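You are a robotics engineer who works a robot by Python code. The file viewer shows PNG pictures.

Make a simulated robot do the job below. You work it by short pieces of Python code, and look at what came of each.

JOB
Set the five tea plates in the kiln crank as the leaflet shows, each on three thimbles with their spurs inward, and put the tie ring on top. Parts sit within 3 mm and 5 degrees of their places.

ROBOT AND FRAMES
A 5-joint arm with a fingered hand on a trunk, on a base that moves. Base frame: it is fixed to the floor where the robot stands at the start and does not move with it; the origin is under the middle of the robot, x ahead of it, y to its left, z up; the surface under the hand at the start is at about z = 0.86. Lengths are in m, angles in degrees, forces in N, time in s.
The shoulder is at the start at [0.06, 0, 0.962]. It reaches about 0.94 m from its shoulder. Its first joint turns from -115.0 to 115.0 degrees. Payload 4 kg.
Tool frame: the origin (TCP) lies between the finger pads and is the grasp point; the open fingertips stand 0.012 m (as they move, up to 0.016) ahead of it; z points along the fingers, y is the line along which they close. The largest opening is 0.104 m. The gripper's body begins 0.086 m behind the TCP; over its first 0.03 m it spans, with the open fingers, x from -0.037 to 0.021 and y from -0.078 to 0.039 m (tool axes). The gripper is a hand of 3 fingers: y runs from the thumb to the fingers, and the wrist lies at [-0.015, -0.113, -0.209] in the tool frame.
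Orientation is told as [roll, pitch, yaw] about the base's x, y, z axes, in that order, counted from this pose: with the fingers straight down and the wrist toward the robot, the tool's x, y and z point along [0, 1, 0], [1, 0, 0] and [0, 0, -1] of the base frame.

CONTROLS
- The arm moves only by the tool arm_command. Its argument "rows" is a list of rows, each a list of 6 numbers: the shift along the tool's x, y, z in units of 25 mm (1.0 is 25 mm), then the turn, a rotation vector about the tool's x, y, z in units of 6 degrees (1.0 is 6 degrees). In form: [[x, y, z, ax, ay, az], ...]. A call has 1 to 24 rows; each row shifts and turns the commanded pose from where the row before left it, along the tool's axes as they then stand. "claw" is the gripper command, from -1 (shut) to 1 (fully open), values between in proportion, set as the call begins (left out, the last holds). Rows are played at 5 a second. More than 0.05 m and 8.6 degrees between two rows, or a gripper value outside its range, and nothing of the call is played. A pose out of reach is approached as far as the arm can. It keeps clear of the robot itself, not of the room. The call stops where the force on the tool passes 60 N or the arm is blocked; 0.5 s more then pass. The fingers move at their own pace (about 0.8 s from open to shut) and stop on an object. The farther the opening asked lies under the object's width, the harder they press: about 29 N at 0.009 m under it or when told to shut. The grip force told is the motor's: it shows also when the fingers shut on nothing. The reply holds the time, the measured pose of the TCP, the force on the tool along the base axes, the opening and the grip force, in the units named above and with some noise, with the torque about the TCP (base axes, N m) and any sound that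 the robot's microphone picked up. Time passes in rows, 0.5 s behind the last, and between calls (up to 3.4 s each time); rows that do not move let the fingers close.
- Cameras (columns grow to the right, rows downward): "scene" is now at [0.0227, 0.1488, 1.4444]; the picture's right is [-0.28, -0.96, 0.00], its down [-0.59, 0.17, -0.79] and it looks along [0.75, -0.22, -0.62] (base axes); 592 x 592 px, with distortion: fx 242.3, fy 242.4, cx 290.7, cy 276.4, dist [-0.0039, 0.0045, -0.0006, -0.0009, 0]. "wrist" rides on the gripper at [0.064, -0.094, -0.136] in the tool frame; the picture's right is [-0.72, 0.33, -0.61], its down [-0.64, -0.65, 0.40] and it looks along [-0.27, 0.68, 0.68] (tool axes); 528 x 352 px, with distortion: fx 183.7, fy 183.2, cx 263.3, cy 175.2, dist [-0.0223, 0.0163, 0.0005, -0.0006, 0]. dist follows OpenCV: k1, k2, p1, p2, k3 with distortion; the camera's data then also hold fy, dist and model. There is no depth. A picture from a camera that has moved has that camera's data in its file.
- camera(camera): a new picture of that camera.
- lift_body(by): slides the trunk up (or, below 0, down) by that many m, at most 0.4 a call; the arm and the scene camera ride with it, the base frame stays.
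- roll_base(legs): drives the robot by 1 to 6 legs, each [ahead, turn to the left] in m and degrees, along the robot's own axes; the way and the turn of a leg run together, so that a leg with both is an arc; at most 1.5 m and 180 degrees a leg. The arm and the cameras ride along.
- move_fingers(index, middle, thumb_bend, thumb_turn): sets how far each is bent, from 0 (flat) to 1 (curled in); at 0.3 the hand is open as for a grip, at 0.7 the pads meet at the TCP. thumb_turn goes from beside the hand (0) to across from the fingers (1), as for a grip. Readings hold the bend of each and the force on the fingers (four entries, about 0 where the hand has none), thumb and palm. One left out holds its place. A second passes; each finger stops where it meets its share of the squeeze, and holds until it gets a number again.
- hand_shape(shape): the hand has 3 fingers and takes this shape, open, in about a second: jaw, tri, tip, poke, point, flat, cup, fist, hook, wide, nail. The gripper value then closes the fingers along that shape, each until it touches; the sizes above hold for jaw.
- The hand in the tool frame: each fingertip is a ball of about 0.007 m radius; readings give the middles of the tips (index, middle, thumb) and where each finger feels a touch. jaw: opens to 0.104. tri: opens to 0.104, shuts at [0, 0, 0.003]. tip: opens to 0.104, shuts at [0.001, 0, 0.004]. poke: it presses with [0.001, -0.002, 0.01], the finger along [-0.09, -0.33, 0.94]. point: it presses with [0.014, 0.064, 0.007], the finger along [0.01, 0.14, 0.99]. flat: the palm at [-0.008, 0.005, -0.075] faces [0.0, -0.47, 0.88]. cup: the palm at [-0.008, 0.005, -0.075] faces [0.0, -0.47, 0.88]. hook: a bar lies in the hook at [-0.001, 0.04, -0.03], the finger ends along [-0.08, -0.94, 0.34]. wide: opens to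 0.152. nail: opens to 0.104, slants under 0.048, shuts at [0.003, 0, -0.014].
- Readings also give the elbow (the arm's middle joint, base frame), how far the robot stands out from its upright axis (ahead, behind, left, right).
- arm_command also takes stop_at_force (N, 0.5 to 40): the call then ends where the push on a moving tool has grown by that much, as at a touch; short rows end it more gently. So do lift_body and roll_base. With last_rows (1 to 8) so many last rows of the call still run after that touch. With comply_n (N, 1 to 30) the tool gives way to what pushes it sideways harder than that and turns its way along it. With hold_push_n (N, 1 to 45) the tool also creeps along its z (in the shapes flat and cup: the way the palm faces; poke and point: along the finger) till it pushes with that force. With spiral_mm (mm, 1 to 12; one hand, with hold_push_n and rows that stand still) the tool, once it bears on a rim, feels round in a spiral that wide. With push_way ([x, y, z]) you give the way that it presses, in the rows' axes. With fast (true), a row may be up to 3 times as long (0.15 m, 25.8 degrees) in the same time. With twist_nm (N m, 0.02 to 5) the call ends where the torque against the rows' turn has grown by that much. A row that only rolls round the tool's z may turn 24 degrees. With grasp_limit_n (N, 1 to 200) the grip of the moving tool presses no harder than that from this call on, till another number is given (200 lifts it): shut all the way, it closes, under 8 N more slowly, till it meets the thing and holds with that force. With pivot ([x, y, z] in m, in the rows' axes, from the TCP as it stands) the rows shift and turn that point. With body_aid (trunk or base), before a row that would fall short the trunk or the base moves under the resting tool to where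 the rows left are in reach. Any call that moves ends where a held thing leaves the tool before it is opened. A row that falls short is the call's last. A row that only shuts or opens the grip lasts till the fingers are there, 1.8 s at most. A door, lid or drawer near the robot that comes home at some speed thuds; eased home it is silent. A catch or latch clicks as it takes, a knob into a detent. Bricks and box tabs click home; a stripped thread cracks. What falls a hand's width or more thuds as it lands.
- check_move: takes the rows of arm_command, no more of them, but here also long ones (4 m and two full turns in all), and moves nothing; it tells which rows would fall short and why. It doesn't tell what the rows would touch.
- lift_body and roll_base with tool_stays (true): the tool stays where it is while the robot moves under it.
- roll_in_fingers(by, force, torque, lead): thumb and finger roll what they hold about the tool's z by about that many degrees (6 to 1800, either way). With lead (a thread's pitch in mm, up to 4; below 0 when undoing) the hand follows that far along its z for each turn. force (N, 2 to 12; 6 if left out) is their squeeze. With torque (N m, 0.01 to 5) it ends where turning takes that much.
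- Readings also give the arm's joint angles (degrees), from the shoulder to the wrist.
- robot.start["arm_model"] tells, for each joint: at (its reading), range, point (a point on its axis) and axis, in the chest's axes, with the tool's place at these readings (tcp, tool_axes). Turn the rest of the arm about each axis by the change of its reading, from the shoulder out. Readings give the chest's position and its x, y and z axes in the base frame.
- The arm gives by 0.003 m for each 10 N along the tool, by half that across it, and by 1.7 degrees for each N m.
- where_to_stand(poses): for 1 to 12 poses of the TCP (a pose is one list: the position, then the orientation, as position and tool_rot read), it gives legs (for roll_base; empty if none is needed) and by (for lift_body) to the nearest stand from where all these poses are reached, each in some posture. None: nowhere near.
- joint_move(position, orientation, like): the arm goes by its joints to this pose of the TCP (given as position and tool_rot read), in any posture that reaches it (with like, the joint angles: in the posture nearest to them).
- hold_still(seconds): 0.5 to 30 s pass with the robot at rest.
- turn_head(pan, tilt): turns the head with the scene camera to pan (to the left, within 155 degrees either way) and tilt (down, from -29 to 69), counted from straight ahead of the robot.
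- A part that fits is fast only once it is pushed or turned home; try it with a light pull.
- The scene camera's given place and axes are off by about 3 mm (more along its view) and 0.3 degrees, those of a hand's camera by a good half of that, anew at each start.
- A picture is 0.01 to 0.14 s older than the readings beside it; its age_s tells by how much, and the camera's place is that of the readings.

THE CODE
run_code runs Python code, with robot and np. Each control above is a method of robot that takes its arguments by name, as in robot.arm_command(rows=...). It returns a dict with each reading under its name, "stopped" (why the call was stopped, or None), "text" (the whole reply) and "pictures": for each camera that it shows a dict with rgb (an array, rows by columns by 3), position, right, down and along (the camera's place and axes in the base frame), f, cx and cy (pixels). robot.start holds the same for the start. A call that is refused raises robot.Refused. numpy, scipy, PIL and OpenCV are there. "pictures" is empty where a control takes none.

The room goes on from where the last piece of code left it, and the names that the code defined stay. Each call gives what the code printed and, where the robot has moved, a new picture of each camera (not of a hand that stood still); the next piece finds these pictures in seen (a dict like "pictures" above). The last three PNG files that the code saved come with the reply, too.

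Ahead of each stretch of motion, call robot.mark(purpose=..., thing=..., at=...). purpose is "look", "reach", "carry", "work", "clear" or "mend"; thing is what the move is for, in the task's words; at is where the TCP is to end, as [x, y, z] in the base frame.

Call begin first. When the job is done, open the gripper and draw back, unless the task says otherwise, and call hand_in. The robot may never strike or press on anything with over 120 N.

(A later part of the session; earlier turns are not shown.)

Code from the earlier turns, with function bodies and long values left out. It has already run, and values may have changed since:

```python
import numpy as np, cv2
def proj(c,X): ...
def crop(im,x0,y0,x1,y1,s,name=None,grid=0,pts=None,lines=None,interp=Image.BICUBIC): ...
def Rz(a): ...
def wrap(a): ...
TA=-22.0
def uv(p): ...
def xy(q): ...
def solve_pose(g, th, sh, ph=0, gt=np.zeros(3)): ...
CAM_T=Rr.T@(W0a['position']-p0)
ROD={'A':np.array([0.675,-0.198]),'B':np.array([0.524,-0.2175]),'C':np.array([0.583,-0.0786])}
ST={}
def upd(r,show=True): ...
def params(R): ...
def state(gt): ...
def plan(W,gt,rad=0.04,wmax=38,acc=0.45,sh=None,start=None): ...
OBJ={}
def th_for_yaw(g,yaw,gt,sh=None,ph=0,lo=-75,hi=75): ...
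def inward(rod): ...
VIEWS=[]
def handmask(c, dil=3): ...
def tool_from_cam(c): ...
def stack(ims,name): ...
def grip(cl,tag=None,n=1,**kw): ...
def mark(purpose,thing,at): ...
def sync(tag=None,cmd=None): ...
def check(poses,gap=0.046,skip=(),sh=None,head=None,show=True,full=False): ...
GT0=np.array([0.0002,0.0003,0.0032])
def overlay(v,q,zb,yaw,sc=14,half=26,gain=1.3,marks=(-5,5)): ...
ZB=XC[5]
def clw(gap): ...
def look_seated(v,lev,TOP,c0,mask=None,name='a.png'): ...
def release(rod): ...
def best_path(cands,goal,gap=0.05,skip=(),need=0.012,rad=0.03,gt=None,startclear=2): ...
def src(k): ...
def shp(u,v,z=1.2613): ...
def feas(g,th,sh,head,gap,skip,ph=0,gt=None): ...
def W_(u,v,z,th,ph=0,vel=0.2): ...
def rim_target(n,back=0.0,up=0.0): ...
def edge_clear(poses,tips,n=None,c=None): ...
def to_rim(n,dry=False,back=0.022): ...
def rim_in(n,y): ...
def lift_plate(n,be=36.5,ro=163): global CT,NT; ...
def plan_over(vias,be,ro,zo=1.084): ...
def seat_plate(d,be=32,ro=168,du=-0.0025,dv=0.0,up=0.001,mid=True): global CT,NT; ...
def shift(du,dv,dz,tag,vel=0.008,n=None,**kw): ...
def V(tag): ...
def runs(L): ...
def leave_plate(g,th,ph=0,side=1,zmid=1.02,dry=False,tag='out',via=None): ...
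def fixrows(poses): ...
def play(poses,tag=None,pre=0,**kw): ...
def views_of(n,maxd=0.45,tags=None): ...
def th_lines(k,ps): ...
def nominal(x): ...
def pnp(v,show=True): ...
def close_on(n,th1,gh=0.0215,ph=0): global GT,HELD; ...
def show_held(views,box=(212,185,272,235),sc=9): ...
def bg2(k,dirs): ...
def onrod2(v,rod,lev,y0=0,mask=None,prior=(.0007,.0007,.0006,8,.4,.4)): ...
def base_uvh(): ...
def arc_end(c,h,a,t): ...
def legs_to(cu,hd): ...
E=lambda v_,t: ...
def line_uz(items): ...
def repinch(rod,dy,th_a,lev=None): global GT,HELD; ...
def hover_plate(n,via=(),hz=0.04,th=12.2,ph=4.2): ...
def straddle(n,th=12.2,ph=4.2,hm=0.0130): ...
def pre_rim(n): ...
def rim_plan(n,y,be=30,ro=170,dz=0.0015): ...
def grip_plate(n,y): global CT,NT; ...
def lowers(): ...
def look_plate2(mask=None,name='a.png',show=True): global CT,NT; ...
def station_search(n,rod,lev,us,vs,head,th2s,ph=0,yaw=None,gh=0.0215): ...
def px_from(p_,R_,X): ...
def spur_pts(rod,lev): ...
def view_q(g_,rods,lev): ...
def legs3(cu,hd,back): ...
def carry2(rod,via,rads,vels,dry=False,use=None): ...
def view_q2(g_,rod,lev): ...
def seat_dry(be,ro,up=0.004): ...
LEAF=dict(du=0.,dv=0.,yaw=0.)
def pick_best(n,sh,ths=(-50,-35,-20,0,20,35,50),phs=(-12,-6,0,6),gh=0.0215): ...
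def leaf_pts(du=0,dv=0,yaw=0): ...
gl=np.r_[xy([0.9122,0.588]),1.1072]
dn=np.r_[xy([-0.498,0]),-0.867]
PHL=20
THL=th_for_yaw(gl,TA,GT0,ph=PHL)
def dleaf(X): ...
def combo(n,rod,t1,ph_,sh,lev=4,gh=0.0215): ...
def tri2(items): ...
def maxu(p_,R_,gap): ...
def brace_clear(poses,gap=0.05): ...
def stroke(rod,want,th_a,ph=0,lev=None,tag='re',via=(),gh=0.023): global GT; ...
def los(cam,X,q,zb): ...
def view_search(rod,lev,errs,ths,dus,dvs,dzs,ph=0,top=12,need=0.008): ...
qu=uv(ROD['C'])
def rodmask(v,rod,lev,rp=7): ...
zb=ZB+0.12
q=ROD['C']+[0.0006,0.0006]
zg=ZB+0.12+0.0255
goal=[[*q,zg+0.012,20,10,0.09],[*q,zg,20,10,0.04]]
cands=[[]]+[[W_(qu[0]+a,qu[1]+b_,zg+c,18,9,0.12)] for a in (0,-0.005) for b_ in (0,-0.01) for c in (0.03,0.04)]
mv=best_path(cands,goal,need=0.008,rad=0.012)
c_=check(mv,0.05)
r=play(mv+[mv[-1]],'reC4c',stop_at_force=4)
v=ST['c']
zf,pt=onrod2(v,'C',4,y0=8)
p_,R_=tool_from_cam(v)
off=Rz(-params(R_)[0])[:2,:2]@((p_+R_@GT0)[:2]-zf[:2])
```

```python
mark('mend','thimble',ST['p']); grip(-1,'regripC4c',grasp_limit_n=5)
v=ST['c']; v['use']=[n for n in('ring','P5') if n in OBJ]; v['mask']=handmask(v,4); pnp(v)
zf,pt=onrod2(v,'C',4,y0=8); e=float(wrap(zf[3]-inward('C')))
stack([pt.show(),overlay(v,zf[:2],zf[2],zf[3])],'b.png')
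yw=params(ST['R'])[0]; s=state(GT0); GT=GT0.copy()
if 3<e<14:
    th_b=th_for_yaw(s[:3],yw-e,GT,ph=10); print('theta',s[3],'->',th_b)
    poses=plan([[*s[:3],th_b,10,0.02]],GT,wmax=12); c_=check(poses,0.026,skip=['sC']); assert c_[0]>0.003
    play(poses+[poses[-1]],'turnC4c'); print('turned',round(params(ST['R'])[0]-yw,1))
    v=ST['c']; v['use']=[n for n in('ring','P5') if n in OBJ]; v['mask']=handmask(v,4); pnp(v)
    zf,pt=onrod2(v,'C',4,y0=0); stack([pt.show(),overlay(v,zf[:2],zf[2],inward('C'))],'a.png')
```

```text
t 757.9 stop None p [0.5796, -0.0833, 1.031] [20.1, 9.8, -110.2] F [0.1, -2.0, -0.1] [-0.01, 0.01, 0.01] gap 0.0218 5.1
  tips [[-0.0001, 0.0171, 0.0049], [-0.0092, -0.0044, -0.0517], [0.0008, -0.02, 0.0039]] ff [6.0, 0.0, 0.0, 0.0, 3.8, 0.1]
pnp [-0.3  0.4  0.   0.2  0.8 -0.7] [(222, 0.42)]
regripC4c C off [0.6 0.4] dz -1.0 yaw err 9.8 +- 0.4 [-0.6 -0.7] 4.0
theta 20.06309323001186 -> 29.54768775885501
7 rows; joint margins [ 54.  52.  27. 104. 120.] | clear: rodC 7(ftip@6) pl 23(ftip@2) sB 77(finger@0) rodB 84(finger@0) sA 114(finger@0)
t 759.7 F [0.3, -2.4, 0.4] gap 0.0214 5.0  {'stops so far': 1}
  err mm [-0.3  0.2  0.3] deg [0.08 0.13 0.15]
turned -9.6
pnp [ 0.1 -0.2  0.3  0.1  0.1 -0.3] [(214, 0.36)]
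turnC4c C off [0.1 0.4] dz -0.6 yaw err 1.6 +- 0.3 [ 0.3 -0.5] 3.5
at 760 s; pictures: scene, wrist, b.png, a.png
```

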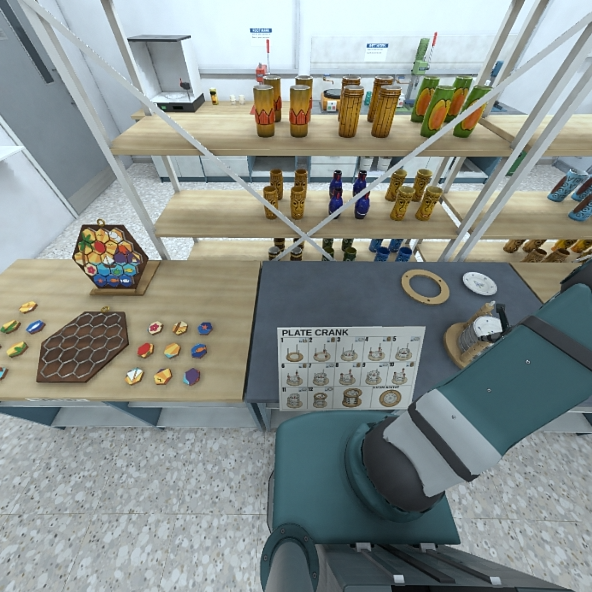

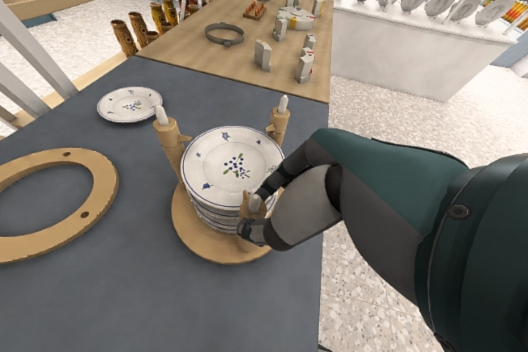

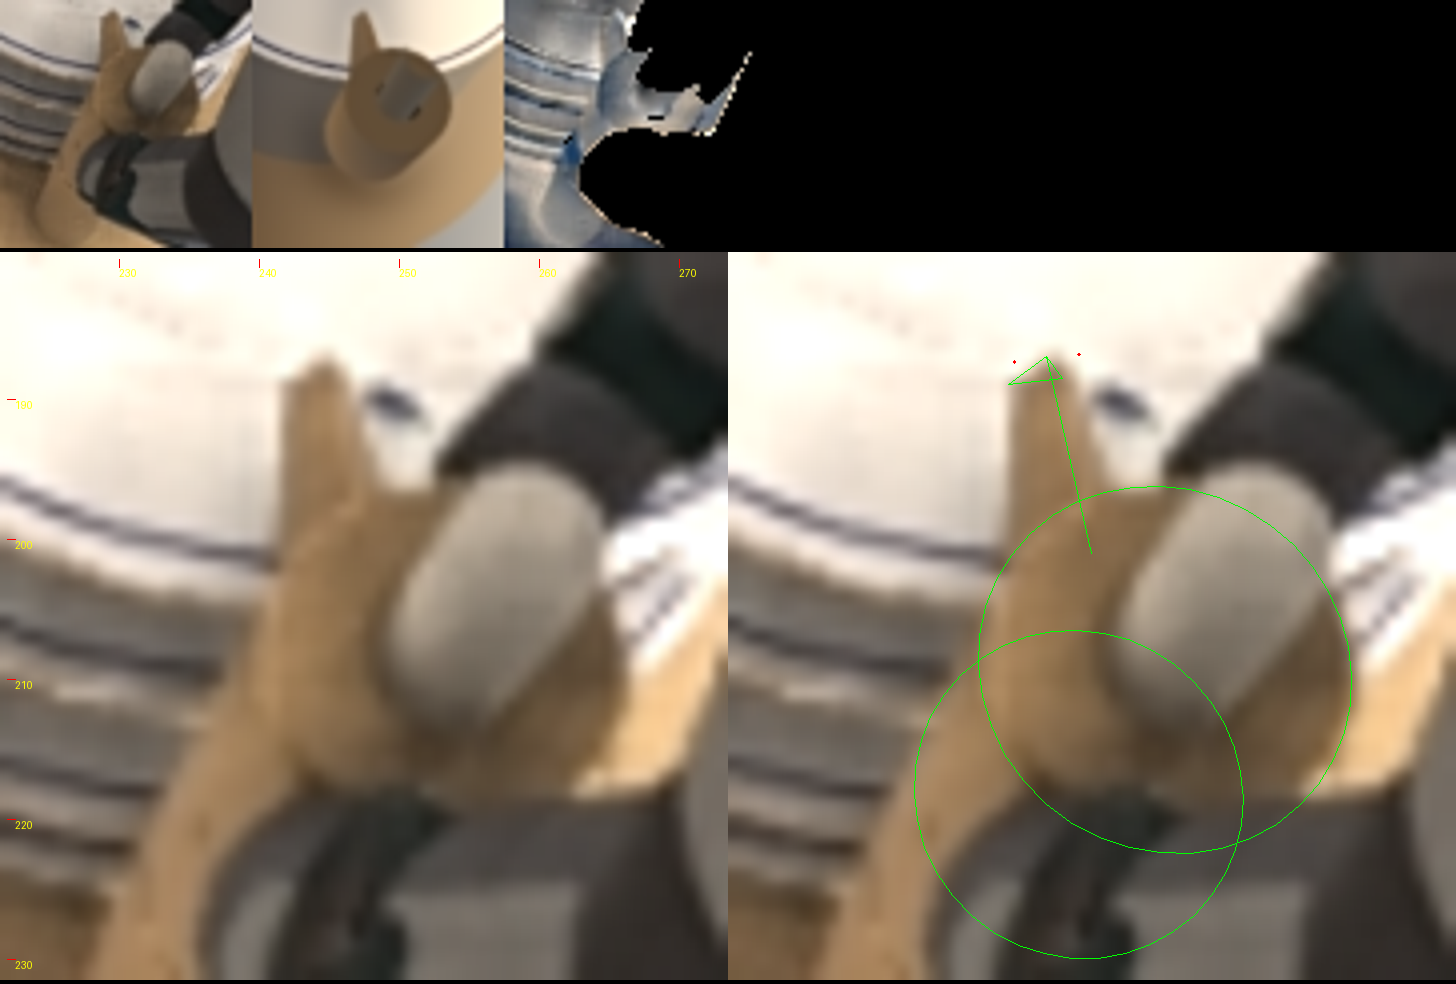

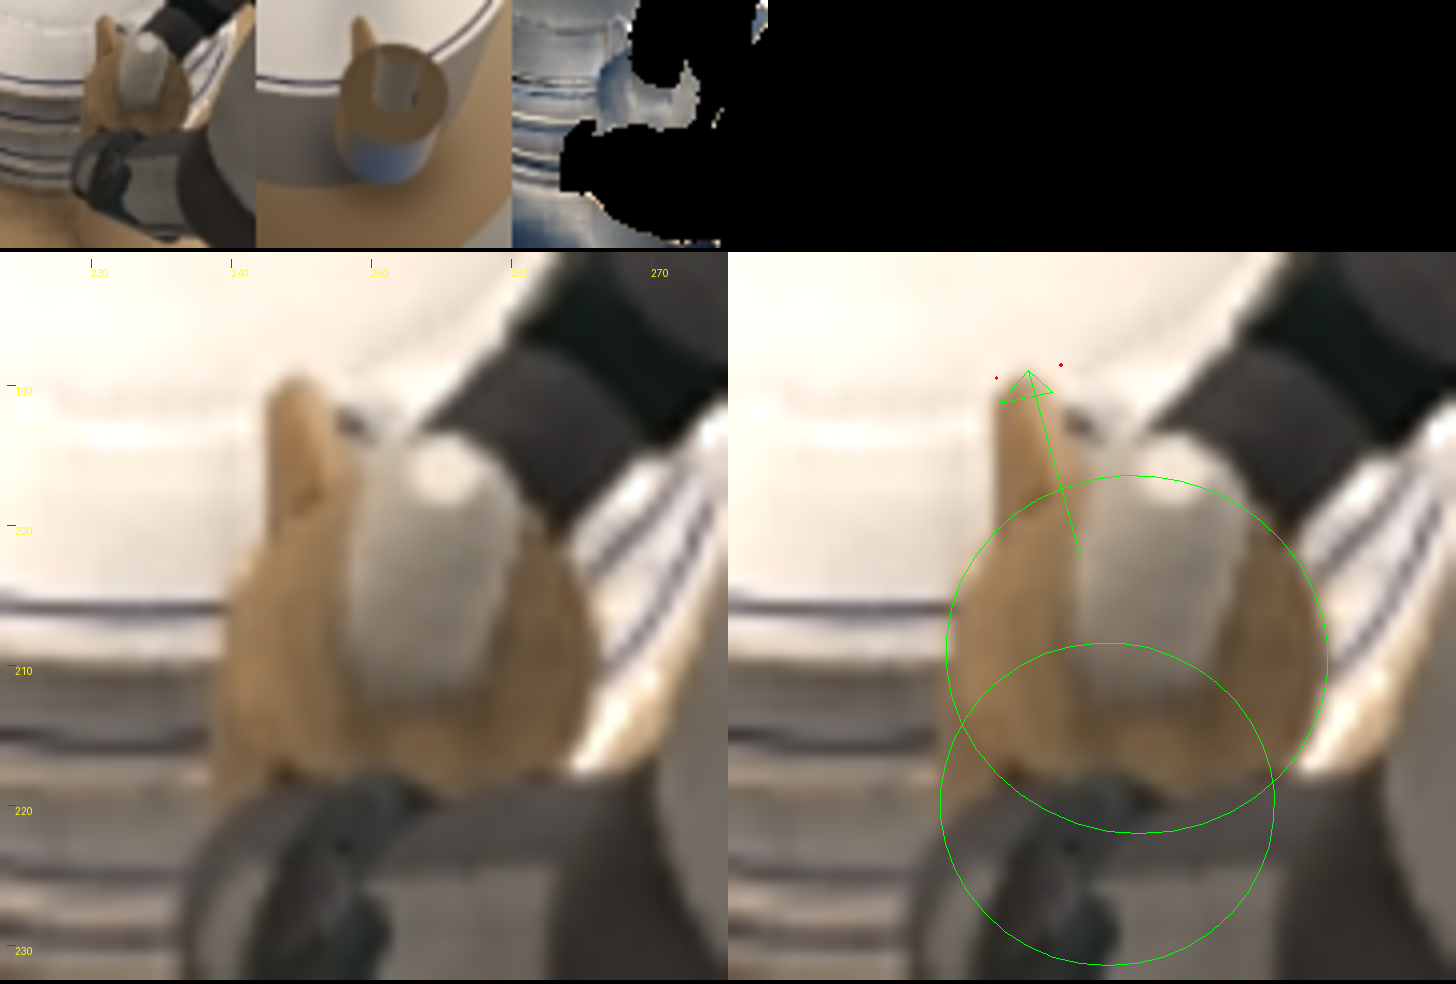

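```python
release('C')
v=ST['c']; v['use']=[n for n in('ring','P5') if n in OBJ]; v['mask']=handmask(v,4); pnp(v)
for rod in 'ABC': zf,pt=onrod2(v,rod,4,y0=1)
stack([pt.show(),overlay(v,zf[:2],zf[2],inward('C'))],'a.png')
print(uv(gl[:2]),gl[2],THL,PHL,dn,LEAF,[k for k in OBJ])
```

```text
gap 0.0492 [0.1, 0.0, 0.1, 0.0, 0.0, 0.1]
pnp [-0.2 -0.   0.2 -0.1  0.4 -0.8] [(216, 0.32)]
relC4 A off [-0.4  1.2] dz -0.5 yaw err 3.1 +- 0.7 [ 0.3 -0.1] 4.5
relC4 B off [0.4 0.1] dz -0.5 yaw err -0.6 +- 0.6 [ 0.2 -0. ] 3.5
relC4 C off [0.2 0.2] dz -0.1 yaw err -1.1 +- 0.3 [ 0.1 -0.1] 3.8
[0.9122 0.588 ] 1.1072 -0.48705296005145166 20 [-0.4617  0.1866 -0.867 ] {'du': -0.366, 'dv': 0.002, 'yaw': 0.7} ['P5', 'ring', 'crank', 'sC', 'mould', 'sA', 'sB', 'pl']
at 761 s; pictures: scene, wrist, a.png
```

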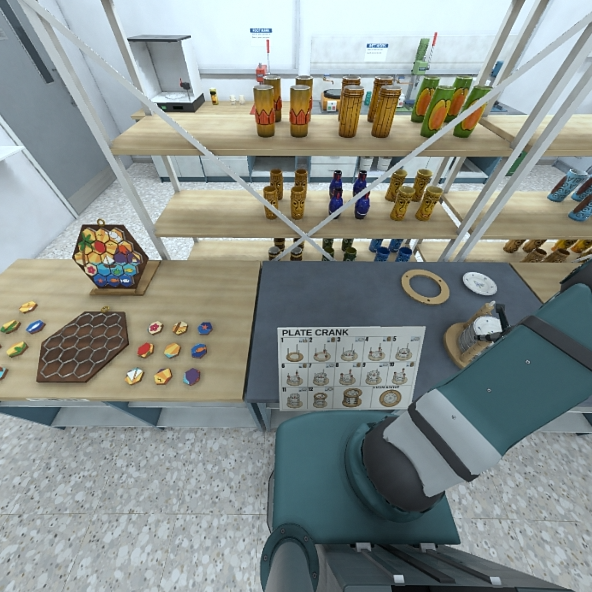

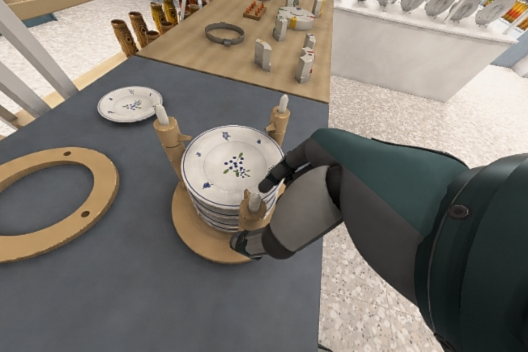

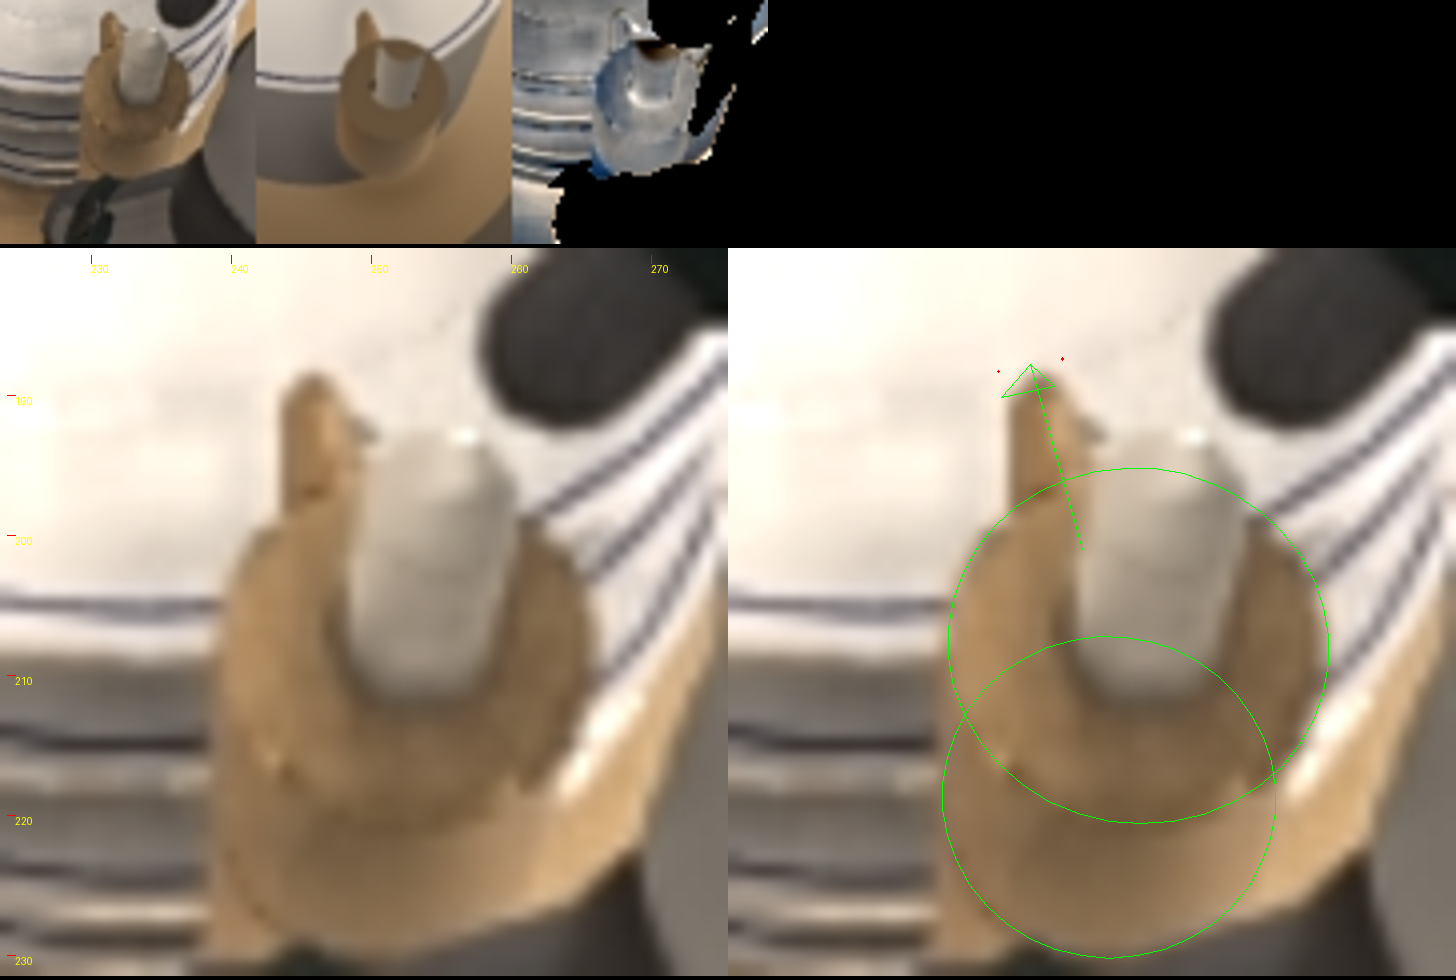

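```python
ST['lev']=4
sc=seen['scene'] if 'scene' in seen else None
print(list(ST['c'].keys()))
gl2=np.r_[xy(uv(gl[:2])+[LEAF['du'],LEAF['dv']]),gl[2]]
for shu,shz in ((0.248,1.2615),(0.231,1.2615),(0.22,1.2615),(0.248,1.29),(0.248,1.32)):
  for ph in (16,20,24,28):
    sh=shp(shu,0.590,shz); out=[]
    for g,ph_ in ((gl2-0.06*dn,ph),(gl2,ph),(gl,ph),(gl-0.03*dn,ph-4),(gl-0.045*dn,ph-6)):
        try:
            p_,R_,yw_,al=solve_pose(g,0,sh,ph_,GT0); rs,m=check([(p_,R_)],0.04,sh=sh,head=ST['head'],show=False,full=True)
            out.append('ik' if rs==-1 else (int(np.min(m)),int(np.argmin(m))))
        except Exception as e: out.append('np')
    print(shu,shz,ph,out)
```

```text
['position', 'right', 'down', 'along', 'f', 'cx', 'cy', 'fy', 'dist', 'model', 'age_s', 'rgb', 'tag', 'p', 'R', 'tips', 'log', 'lev', 'cmd', 'objs', 'raw', 'src', 'fused', 'use', 'mask', 'nodisc']
0.248 1.2615 16 [(6, 2), (-1, 2), (65, 2), (64, 1), (63, 1)]
0.248 1.2615 20 [(9, 2), (1, 2), (59, 2), (58, 2), (57, 2)]
0.248 1.2615 24 [(12, 2), (4, 2), (52, 2), (51, 2), (50, 2)]
0.248 1.2615 28 [(15, 2), (7, 2), (43, 2), (42, 2), (41, 2)]
0.231 1.2615 16 [(9, 2), (1, 2), (59, 2), (58, 2), (57, 2)]
0.231 1.2615 20 [(12, 2), (4, 2), (52, 2), (51, 2), (50, 2)]
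0.231 1.2615 24 [(15, 2), (7, 2), (43, 2), (42, 2), (41, 2)]
0.231 1.2615 28 [(18, 2), (10, 2), (31, 2), (30, 2), (28, 2)]
0.22 1.2615 16 [(11, 2), (3, 2), (54, 2), (53, 2), (53, 2)]
0.22 1.2615 20 [(14, 2), (6, 2), (46, 2), (45, 2), (45, 2)]
0.22 1.2615 24 [(17, 2), (9, 2), (36, 2), (35, 2), (34, 2)]
0.22 1.2615 28 [(20, 2), (12, 2), (17, 2), 'ik', 'ik']
0.248 1.29 16 [(4, 2), (-2, 2), (66, 2), (66, 1), (65, 1)]
0.248 1.29 20 [(7, 2), (0, 2), (60, 2), (60, 2), (59, 2)]
0.248 1.29 24 [(10, 2), (3, 2), (53, 2), (53, 2), (52, 2)]
0.248 1.29 28 [(13, 2), (6, 2), (45, 2), (44, 2), (44, 2)]
0.248 1.32 16 [(3, 2), (-3, 2), (67, 2), (67, 2), (67, 2)]
0.248 1.32 20 [(6, 2), (0, 2), (61, 2), (61, 2), (61, 2)]
0.248 1.32 24 [(9, 2), (2, 2), (54, 2), (54, 2), (54, 2)]
0.248 1.32 28 [(12, 2), (5, 2), (46, 2), (46, 2), (46, 2)]
at 761 s; pictures: none, as the robot has not moved
```

```python
for w in VIEWS:
    if w.get('tag') and ('leaf' in w['tag'].lower() or w['tag'].startswith('L')):
        print(w['tag'],w['rgb'].shape,uv(w['p'][:2]),w['p'][2],np.round(params(w['R']),1),np.round(w['tips'],4).tolist())
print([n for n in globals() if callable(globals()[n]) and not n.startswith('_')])
```

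```text
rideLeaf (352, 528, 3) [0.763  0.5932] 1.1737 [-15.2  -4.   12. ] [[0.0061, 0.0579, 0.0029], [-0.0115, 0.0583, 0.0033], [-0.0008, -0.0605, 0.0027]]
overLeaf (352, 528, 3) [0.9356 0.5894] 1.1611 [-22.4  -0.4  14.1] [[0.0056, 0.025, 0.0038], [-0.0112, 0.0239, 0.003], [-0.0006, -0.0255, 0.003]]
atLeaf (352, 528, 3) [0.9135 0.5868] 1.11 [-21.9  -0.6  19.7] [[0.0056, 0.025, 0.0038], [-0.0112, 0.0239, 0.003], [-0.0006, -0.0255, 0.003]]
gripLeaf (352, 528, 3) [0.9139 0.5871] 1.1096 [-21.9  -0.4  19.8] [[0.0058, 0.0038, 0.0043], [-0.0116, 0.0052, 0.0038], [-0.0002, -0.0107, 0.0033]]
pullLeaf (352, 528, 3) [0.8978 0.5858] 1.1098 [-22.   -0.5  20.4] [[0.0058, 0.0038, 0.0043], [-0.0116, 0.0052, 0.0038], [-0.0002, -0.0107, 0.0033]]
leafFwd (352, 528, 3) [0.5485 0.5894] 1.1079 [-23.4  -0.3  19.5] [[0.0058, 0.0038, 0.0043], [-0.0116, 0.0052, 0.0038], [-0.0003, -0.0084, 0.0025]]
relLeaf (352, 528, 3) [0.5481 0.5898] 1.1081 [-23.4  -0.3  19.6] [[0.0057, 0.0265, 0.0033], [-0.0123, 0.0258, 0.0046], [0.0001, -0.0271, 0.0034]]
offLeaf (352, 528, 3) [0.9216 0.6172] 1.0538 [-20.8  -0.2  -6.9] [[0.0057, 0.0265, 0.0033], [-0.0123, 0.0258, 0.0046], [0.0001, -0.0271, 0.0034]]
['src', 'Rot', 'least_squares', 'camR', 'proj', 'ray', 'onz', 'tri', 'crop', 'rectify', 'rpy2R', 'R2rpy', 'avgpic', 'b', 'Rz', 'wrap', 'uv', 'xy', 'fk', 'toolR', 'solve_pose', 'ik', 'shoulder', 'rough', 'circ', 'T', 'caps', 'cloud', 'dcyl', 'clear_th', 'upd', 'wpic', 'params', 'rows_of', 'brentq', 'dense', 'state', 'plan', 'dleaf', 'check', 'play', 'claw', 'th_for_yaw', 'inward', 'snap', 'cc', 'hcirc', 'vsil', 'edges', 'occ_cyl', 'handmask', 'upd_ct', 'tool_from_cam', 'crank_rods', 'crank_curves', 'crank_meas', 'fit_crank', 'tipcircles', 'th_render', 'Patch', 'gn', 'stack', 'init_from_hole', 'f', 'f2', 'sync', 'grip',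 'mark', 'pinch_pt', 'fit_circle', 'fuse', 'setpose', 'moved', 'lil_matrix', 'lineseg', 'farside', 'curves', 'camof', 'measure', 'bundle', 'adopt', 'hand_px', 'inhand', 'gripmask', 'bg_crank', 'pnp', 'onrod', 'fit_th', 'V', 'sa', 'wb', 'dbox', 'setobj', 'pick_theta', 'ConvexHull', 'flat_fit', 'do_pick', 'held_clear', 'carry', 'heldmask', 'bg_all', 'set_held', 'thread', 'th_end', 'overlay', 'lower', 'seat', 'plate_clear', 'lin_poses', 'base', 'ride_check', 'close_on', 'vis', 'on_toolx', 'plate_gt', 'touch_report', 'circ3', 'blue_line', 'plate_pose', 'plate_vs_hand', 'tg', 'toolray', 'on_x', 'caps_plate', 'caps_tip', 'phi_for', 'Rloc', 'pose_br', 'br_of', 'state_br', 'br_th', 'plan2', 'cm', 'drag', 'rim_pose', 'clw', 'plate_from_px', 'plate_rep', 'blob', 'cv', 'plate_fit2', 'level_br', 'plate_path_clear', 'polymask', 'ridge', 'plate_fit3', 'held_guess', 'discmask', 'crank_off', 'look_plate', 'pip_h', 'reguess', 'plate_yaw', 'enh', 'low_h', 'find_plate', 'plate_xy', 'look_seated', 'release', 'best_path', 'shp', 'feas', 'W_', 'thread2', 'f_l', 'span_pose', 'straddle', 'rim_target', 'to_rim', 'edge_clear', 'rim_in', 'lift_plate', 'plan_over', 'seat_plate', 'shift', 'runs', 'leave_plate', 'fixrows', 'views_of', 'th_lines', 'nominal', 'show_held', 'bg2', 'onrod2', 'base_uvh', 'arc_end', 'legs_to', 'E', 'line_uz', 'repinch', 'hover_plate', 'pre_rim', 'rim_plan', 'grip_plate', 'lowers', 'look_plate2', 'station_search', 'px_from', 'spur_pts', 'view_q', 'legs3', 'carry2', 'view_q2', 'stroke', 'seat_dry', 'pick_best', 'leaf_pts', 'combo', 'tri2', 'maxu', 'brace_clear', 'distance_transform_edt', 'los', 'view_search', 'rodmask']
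at 761 s; pictures: none, as the robot has not moved
```

```python
sc=robot.camera(camera='scene')['pictures']['scene']
P_=leaf_pts(**LEAF); px=proj(sc,P_)
crop(sc['rgb'],260,300,450,430,6,pts=px).save('a.png')
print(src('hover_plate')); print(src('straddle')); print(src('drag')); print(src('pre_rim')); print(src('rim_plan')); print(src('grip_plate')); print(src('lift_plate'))
gl2=np.r_[xy([0.5478,0.5895]),1.1085]
z0=ZB+0.12+0.025
W=[W_(qu[0],qu[1],z0+0.06,24,10,0.12),W_(0.565,0.33,1.185,10,18,0.28),[*(gl2-0.075*dn),-0.4,25,0.28]]
mv=plan(W,np.zeros(3),rad=[0.03,0.1,0]); check(mv,0.05)
```

```text
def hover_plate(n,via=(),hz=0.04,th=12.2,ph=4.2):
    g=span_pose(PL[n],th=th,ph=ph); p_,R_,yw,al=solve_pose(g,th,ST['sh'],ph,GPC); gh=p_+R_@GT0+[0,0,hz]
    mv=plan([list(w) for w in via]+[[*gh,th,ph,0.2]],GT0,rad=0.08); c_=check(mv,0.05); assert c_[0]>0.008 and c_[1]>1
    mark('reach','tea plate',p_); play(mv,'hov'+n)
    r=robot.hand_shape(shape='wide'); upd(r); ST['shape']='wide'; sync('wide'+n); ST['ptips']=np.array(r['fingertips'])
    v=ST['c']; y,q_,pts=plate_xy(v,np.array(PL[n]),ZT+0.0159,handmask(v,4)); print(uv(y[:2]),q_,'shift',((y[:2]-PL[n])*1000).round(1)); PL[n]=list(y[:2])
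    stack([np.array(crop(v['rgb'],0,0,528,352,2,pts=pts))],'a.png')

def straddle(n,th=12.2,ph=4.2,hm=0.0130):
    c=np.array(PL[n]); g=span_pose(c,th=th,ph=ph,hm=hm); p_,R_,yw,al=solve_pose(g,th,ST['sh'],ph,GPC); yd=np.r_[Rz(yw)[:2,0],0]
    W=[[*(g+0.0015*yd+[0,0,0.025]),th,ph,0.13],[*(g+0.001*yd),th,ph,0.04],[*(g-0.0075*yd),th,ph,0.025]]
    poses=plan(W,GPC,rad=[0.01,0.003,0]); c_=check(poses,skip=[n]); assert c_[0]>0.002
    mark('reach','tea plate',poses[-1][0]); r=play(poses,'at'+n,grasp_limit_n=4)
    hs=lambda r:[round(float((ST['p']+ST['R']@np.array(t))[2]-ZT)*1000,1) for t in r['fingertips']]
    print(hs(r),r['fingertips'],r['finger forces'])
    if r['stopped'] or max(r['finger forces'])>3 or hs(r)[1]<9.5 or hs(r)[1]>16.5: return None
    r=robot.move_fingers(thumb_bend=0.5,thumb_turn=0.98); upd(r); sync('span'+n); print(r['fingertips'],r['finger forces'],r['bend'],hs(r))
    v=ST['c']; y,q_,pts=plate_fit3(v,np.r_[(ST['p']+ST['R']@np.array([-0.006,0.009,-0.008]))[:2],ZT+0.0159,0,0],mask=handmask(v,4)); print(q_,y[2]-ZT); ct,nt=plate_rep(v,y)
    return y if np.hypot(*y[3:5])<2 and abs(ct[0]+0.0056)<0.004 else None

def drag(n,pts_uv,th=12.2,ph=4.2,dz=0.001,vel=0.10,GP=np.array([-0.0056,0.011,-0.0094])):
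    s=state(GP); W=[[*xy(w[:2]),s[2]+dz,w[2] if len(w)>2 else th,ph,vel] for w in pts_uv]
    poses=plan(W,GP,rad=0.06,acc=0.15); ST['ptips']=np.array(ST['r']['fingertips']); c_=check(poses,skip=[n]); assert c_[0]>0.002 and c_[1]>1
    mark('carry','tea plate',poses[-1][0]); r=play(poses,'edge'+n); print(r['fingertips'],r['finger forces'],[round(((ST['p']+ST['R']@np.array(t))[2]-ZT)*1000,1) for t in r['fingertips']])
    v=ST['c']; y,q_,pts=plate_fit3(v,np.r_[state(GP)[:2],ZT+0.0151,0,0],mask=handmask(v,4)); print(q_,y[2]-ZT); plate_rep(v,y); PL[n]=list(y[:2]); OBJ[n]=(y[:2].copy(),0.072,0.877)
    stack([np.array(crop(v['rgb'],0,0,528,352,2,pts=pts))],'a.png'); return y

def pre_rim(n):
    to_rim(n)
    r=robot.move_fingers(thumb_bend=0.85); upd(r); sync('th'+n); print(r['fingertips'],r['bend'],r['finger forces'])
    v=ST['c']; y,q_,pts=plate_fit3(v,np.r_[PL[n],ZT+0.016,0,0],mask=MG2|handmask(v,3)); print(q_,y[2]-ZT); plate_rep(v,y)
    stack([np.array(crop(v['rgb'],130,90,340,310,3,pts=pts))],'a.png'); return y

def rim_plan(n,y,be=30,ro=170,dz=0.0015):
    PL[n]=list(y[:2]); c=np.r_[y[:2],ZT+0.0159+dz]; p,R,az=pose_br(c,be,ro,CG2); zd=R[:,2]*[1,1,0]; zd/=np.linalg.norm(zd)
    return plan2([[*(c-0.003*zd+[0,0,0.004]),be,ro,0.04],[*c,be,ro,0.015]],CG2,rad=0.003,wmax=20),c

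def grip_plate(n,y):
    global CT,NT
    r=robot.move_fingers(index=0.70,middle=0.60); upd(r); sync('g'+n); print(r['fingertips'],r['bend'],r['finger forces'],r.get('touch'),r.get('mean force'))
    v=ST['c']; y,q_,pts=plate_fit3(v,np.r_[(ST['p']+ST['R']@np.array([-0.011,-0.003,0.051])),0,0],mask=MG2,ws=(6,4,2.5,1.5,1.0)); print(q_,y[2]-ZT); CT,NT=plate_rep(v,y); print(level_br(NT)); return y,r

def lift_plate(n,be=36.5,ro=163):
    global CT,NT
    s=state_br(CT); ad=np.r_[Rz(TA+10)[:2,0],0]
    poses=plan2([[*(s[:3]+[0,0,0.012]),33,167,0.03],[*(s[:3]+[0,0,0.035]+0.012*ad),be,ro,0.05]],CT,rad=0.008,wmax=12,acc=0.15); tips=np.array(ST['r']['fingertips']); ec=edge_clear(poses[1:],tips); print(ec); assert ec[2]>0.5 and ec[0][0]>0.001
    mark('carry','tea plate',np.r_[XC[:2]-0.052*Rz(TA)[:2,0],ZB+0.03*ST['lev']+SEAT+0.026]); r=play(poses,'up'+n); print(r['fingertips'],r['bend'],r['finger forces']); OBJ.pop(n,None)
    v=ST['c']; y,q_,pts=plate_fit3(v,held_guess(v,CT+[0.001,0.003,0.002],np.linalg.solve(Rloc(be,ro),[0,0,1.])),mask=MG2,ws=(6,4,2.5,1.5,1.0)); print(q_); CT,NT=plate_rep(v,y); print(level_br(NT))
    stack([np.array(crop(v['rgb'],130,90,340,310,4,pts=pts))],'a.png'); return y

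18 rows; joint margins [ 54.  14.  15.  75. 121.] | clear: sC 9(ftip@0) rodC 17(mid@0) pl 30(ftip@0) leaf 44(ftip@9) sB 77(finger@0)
at 761 s; pictures: a.png
```

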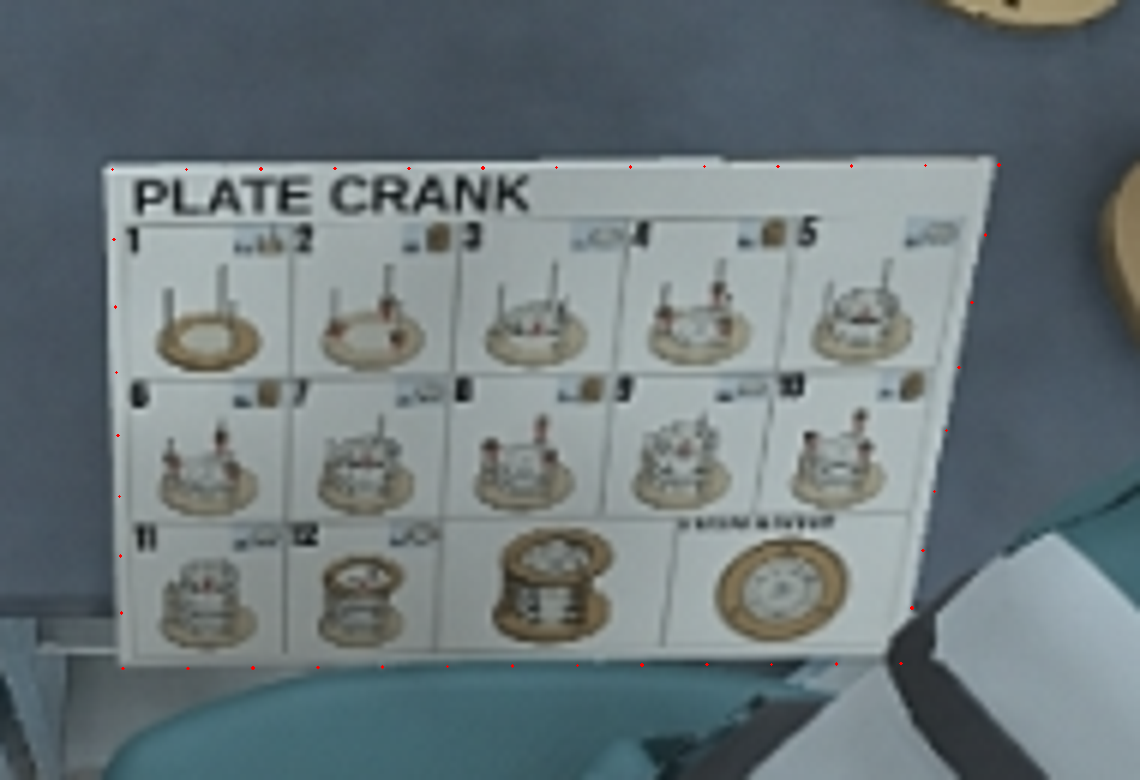

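```python
mark('reach','leaflet',gl2); r=play(mv,'overLeaf2'); assert r['stopped'] is None
r=robot.hand_shape(shape='jaw'); upd(r); ST['shape']='jaw'; sync('jawLeaf2')
mv=plan([[*(gl2-0.03*dn),-0.4,25,0.06],[*gl2,-0.4,25,0.05]],np.zeros(3),rad=0.005); check(mv,0.037,skip=['leaf'])
v=ST['c']; px=proj(v,leaf_pts(**LEAF)); crop(v['rgb'],0,0,528,352,2,pts=px).save('a.png')
print(uv(ST['p'][:2]),ST['p'][2],params(ST['R']))
```

```text
t 765.1 F [0.8, -0.2, -0.3] gap 0.0494 0.0  {'stops so far': 1}
  err mm [-1.7 -0.4  2.9] deg [-0.12 -0.12  0.08]
t 766.0 stop None p [0.7626, 0.3281, 1.1754] [-0.4, 24.8, -22.7] F [-0.6, -0.4, -0.3] [0.01, 0.01, 0.0] gap 0.094 0.0
8 rows; joint margins [109.  15.   6.  76. 170.] | clear: table 227(ftip@7) sC 418(palm@7) rodC 420(palm@7) pl 448(finger@7) crank 449(ftip@7)
[0.584  0.5899] 1.1752181973841633 (np.float64(-22.718881322764528), np.float64(-0.40887743397348547), np.float64(24.78935326251233))
at 769 s; pictures: scene, wrist, a.png
```

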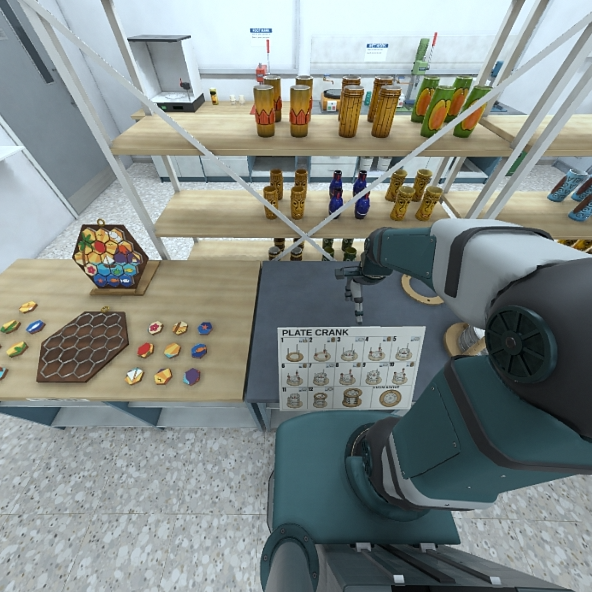

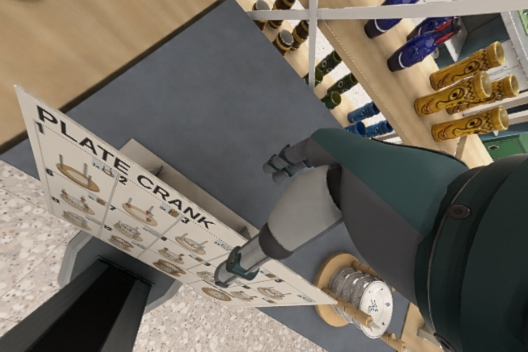

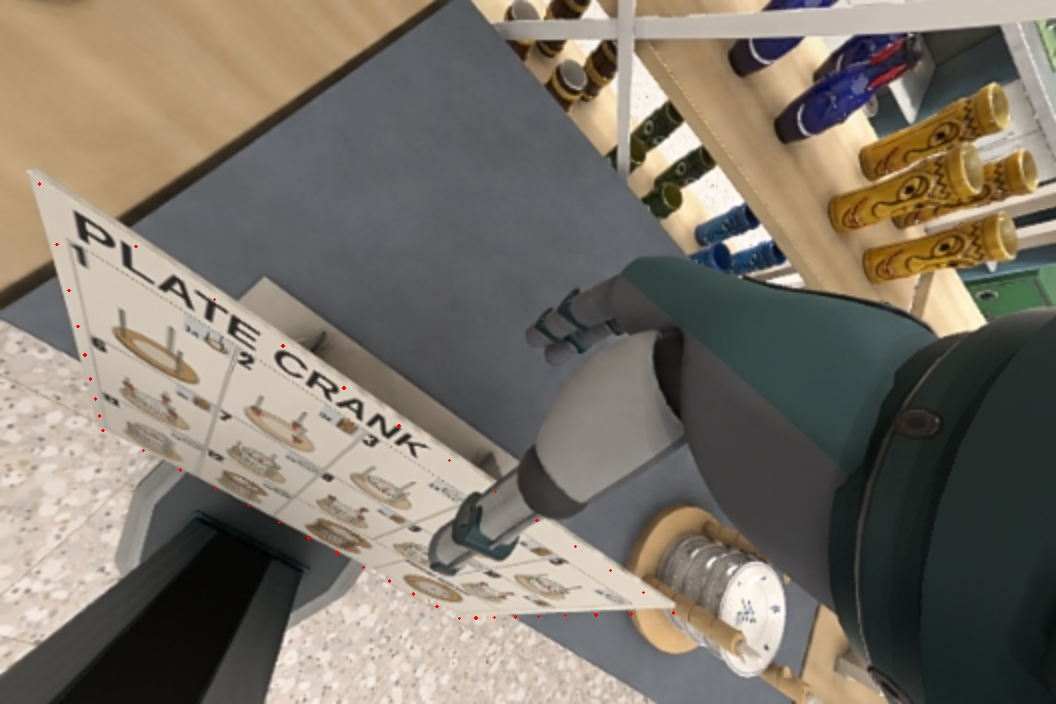

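```python
mark('reach','leaflet',gl2); r=play(mv+[mv[-1]],'atLeaf2',claw=clw(0.054),stop_at_force=3); print(r['fingertips'],r['finger forces']); assert r['stopped'] is None
v=ST['c']; w=V('relLeaf')
stack([np.array(crop(v['rgb'],0,0,528,352,2,pts=proj(v,leaf_pts(**LEAF)))),np.array(crop(w['rgb'],0,0,528,352,2,pts=proj(w,leaf_pts(**LEAF))))],'a.png')
```

```text
t 772.8 F [-0.3, -1.4, 0.6] gap 0.0381 0.1  {'stops so far': 1}
  err mm [ 1.2 -0.8  0.8] deg [-0.15 -0.18  0.21]
[[0.0062, 0.0246, 0.0039], [-0.0107, 0.0266, 0.0043], [0.0003, -0.0261, 0.0034]] [0.0, 0.0, 0.0, 0.0, 0.0, 0.0]
at 773 s; pictures: scene, wrist, a.png
```

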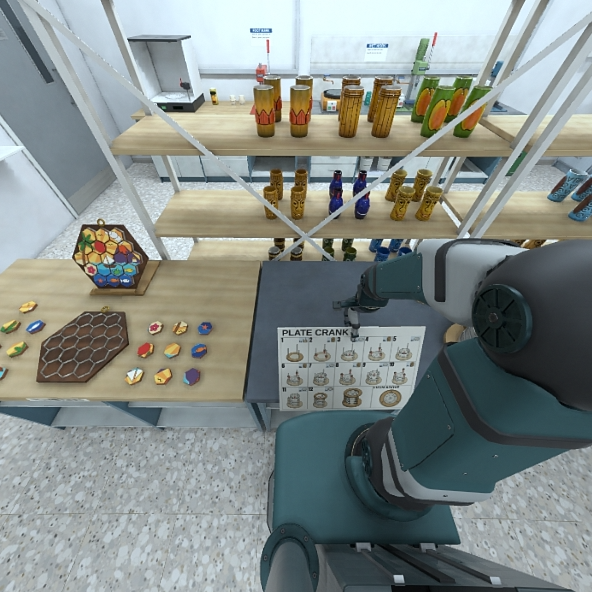

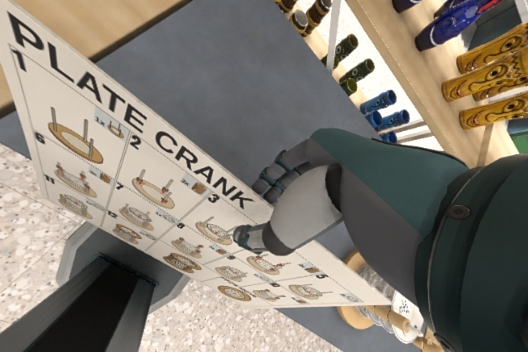

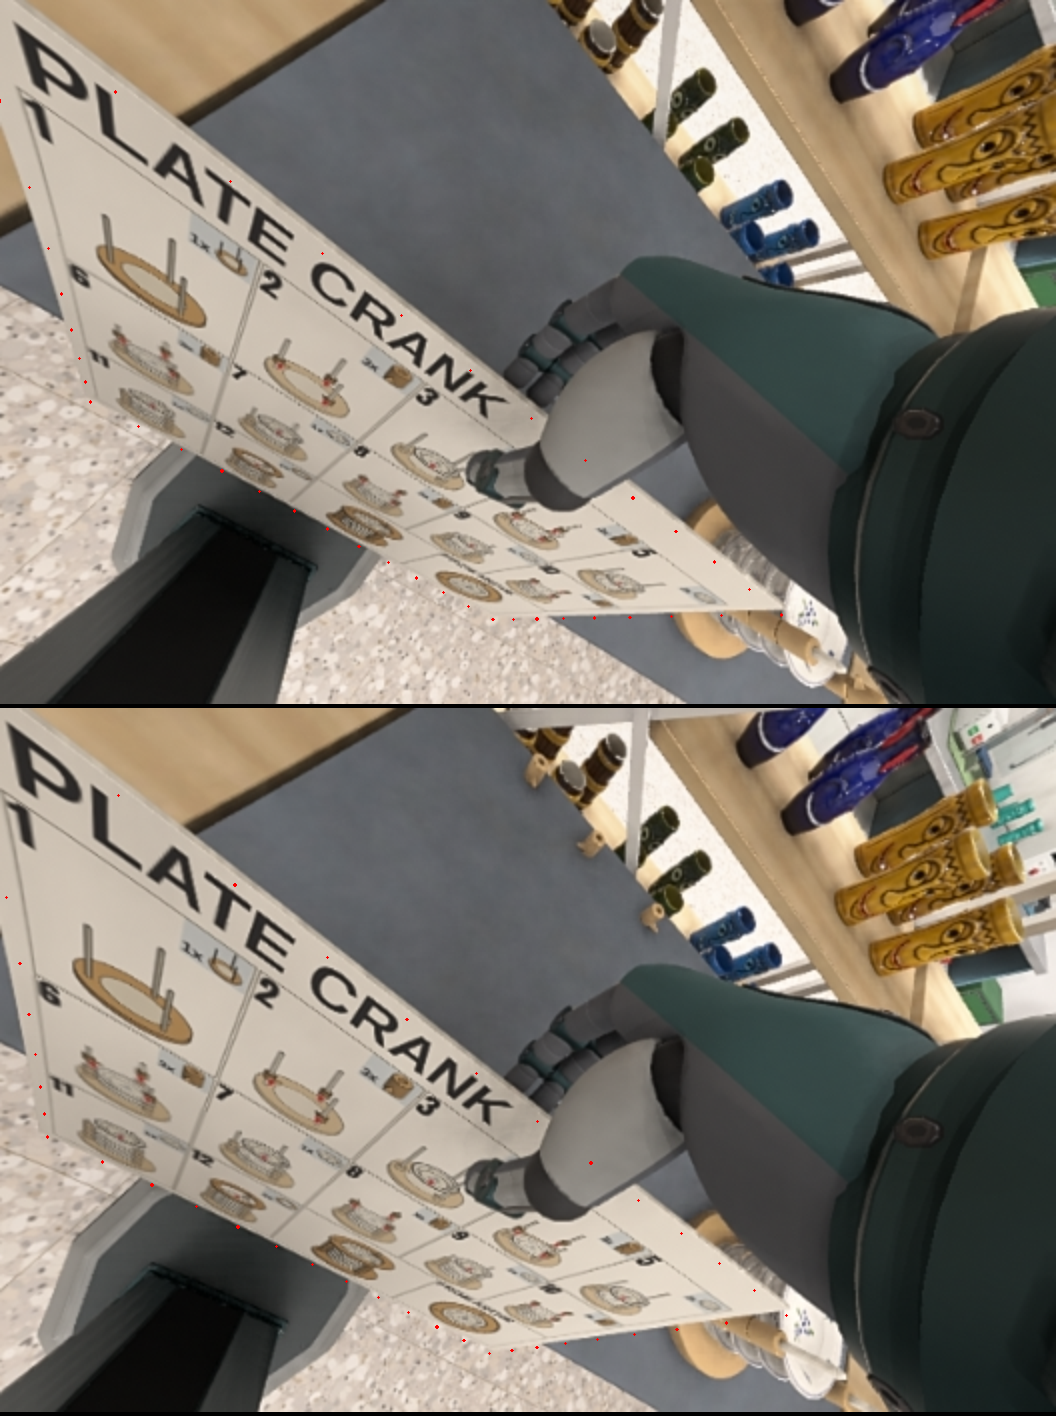

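```python
grip(-1,'gripLeaf2',grasp_limit_n=6); print(ST['r']['finger forces'])
s=state(np.zeros(3)); print(s)
home=np.r_[xy([0.9142,0.5873]),s[2]]
mv=plan([[*home,-0.4,s[4],0.1]],np.zeros(3),acc=0.15); c_=check(mv,0.01,skip=['leaf']); print(brace_clear(mv,0.01)); assert c_[1]>1
mark('carry','leaflet',home); r=play(mv+[mv[-1]],'leafHome'); print(r['finger forces'],uv(ST['p'][:2]),ST['p'][2],params(ST['R']))
sc=robot.camera(camera='scene')['pictures']['scene']; v=ST['c']
stack([np.array(crop(sc['rgb'],250,220,450,360,5,pts=proj(sc,leaf_pts()))),np.array(crop(v['rgb'],0,0,528,352,2,pts=proj(v,leaf_pts())))],'a.png')
```

```text
t 775.0 stop None p [0.7302, 0.3408, 1.1096] [-0.4, 24.8, -22.9] F [-1.1, -0.3, -0.2] [-0.03, 0.0, -0.02] gap 0.0025 5.9
  tips [[0.0057, 0.0057, 0.0038], [-0.0111, 0.0072, 0.0035], [0.0002, -0.0081, 0.0022]] ff [2.6, 1.8, 0.0, 0.0, 4.7, 0.0]
[2.6, 1.8, 0.0, 0.0, 4.7, 0.0]
[ 0.7296  0.3406  1.1091 -0.4784 24.7991]
22 rows; joint margins [109.  19.   6.  55. 170.] | clear: shelf 117(palm@21) table 233(ftip@0) ring 390(ftip@21) sC 419(palm@0) rodC 421(palm@0)
(0.1132, 'palm', 21)
t 779.7 F [-0.6, 0.0, 1.2] gap 0.0017 6.4  {'stops so far': 1}
  err mm [-1.9  0.1 -1.1] deg [ 0.21  0.33 -0.43]
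[4.6, 2.0, 0.0, 0.0, 8.0, 0.1] [0.9124 0.5867] 1.1079525321533537 (np.float64(-22.21959150079934), np.float64(-0.3243560338431138), np.float64(25.18123796023423))
at 780 s; pictures: scene, wrist, a.png
```

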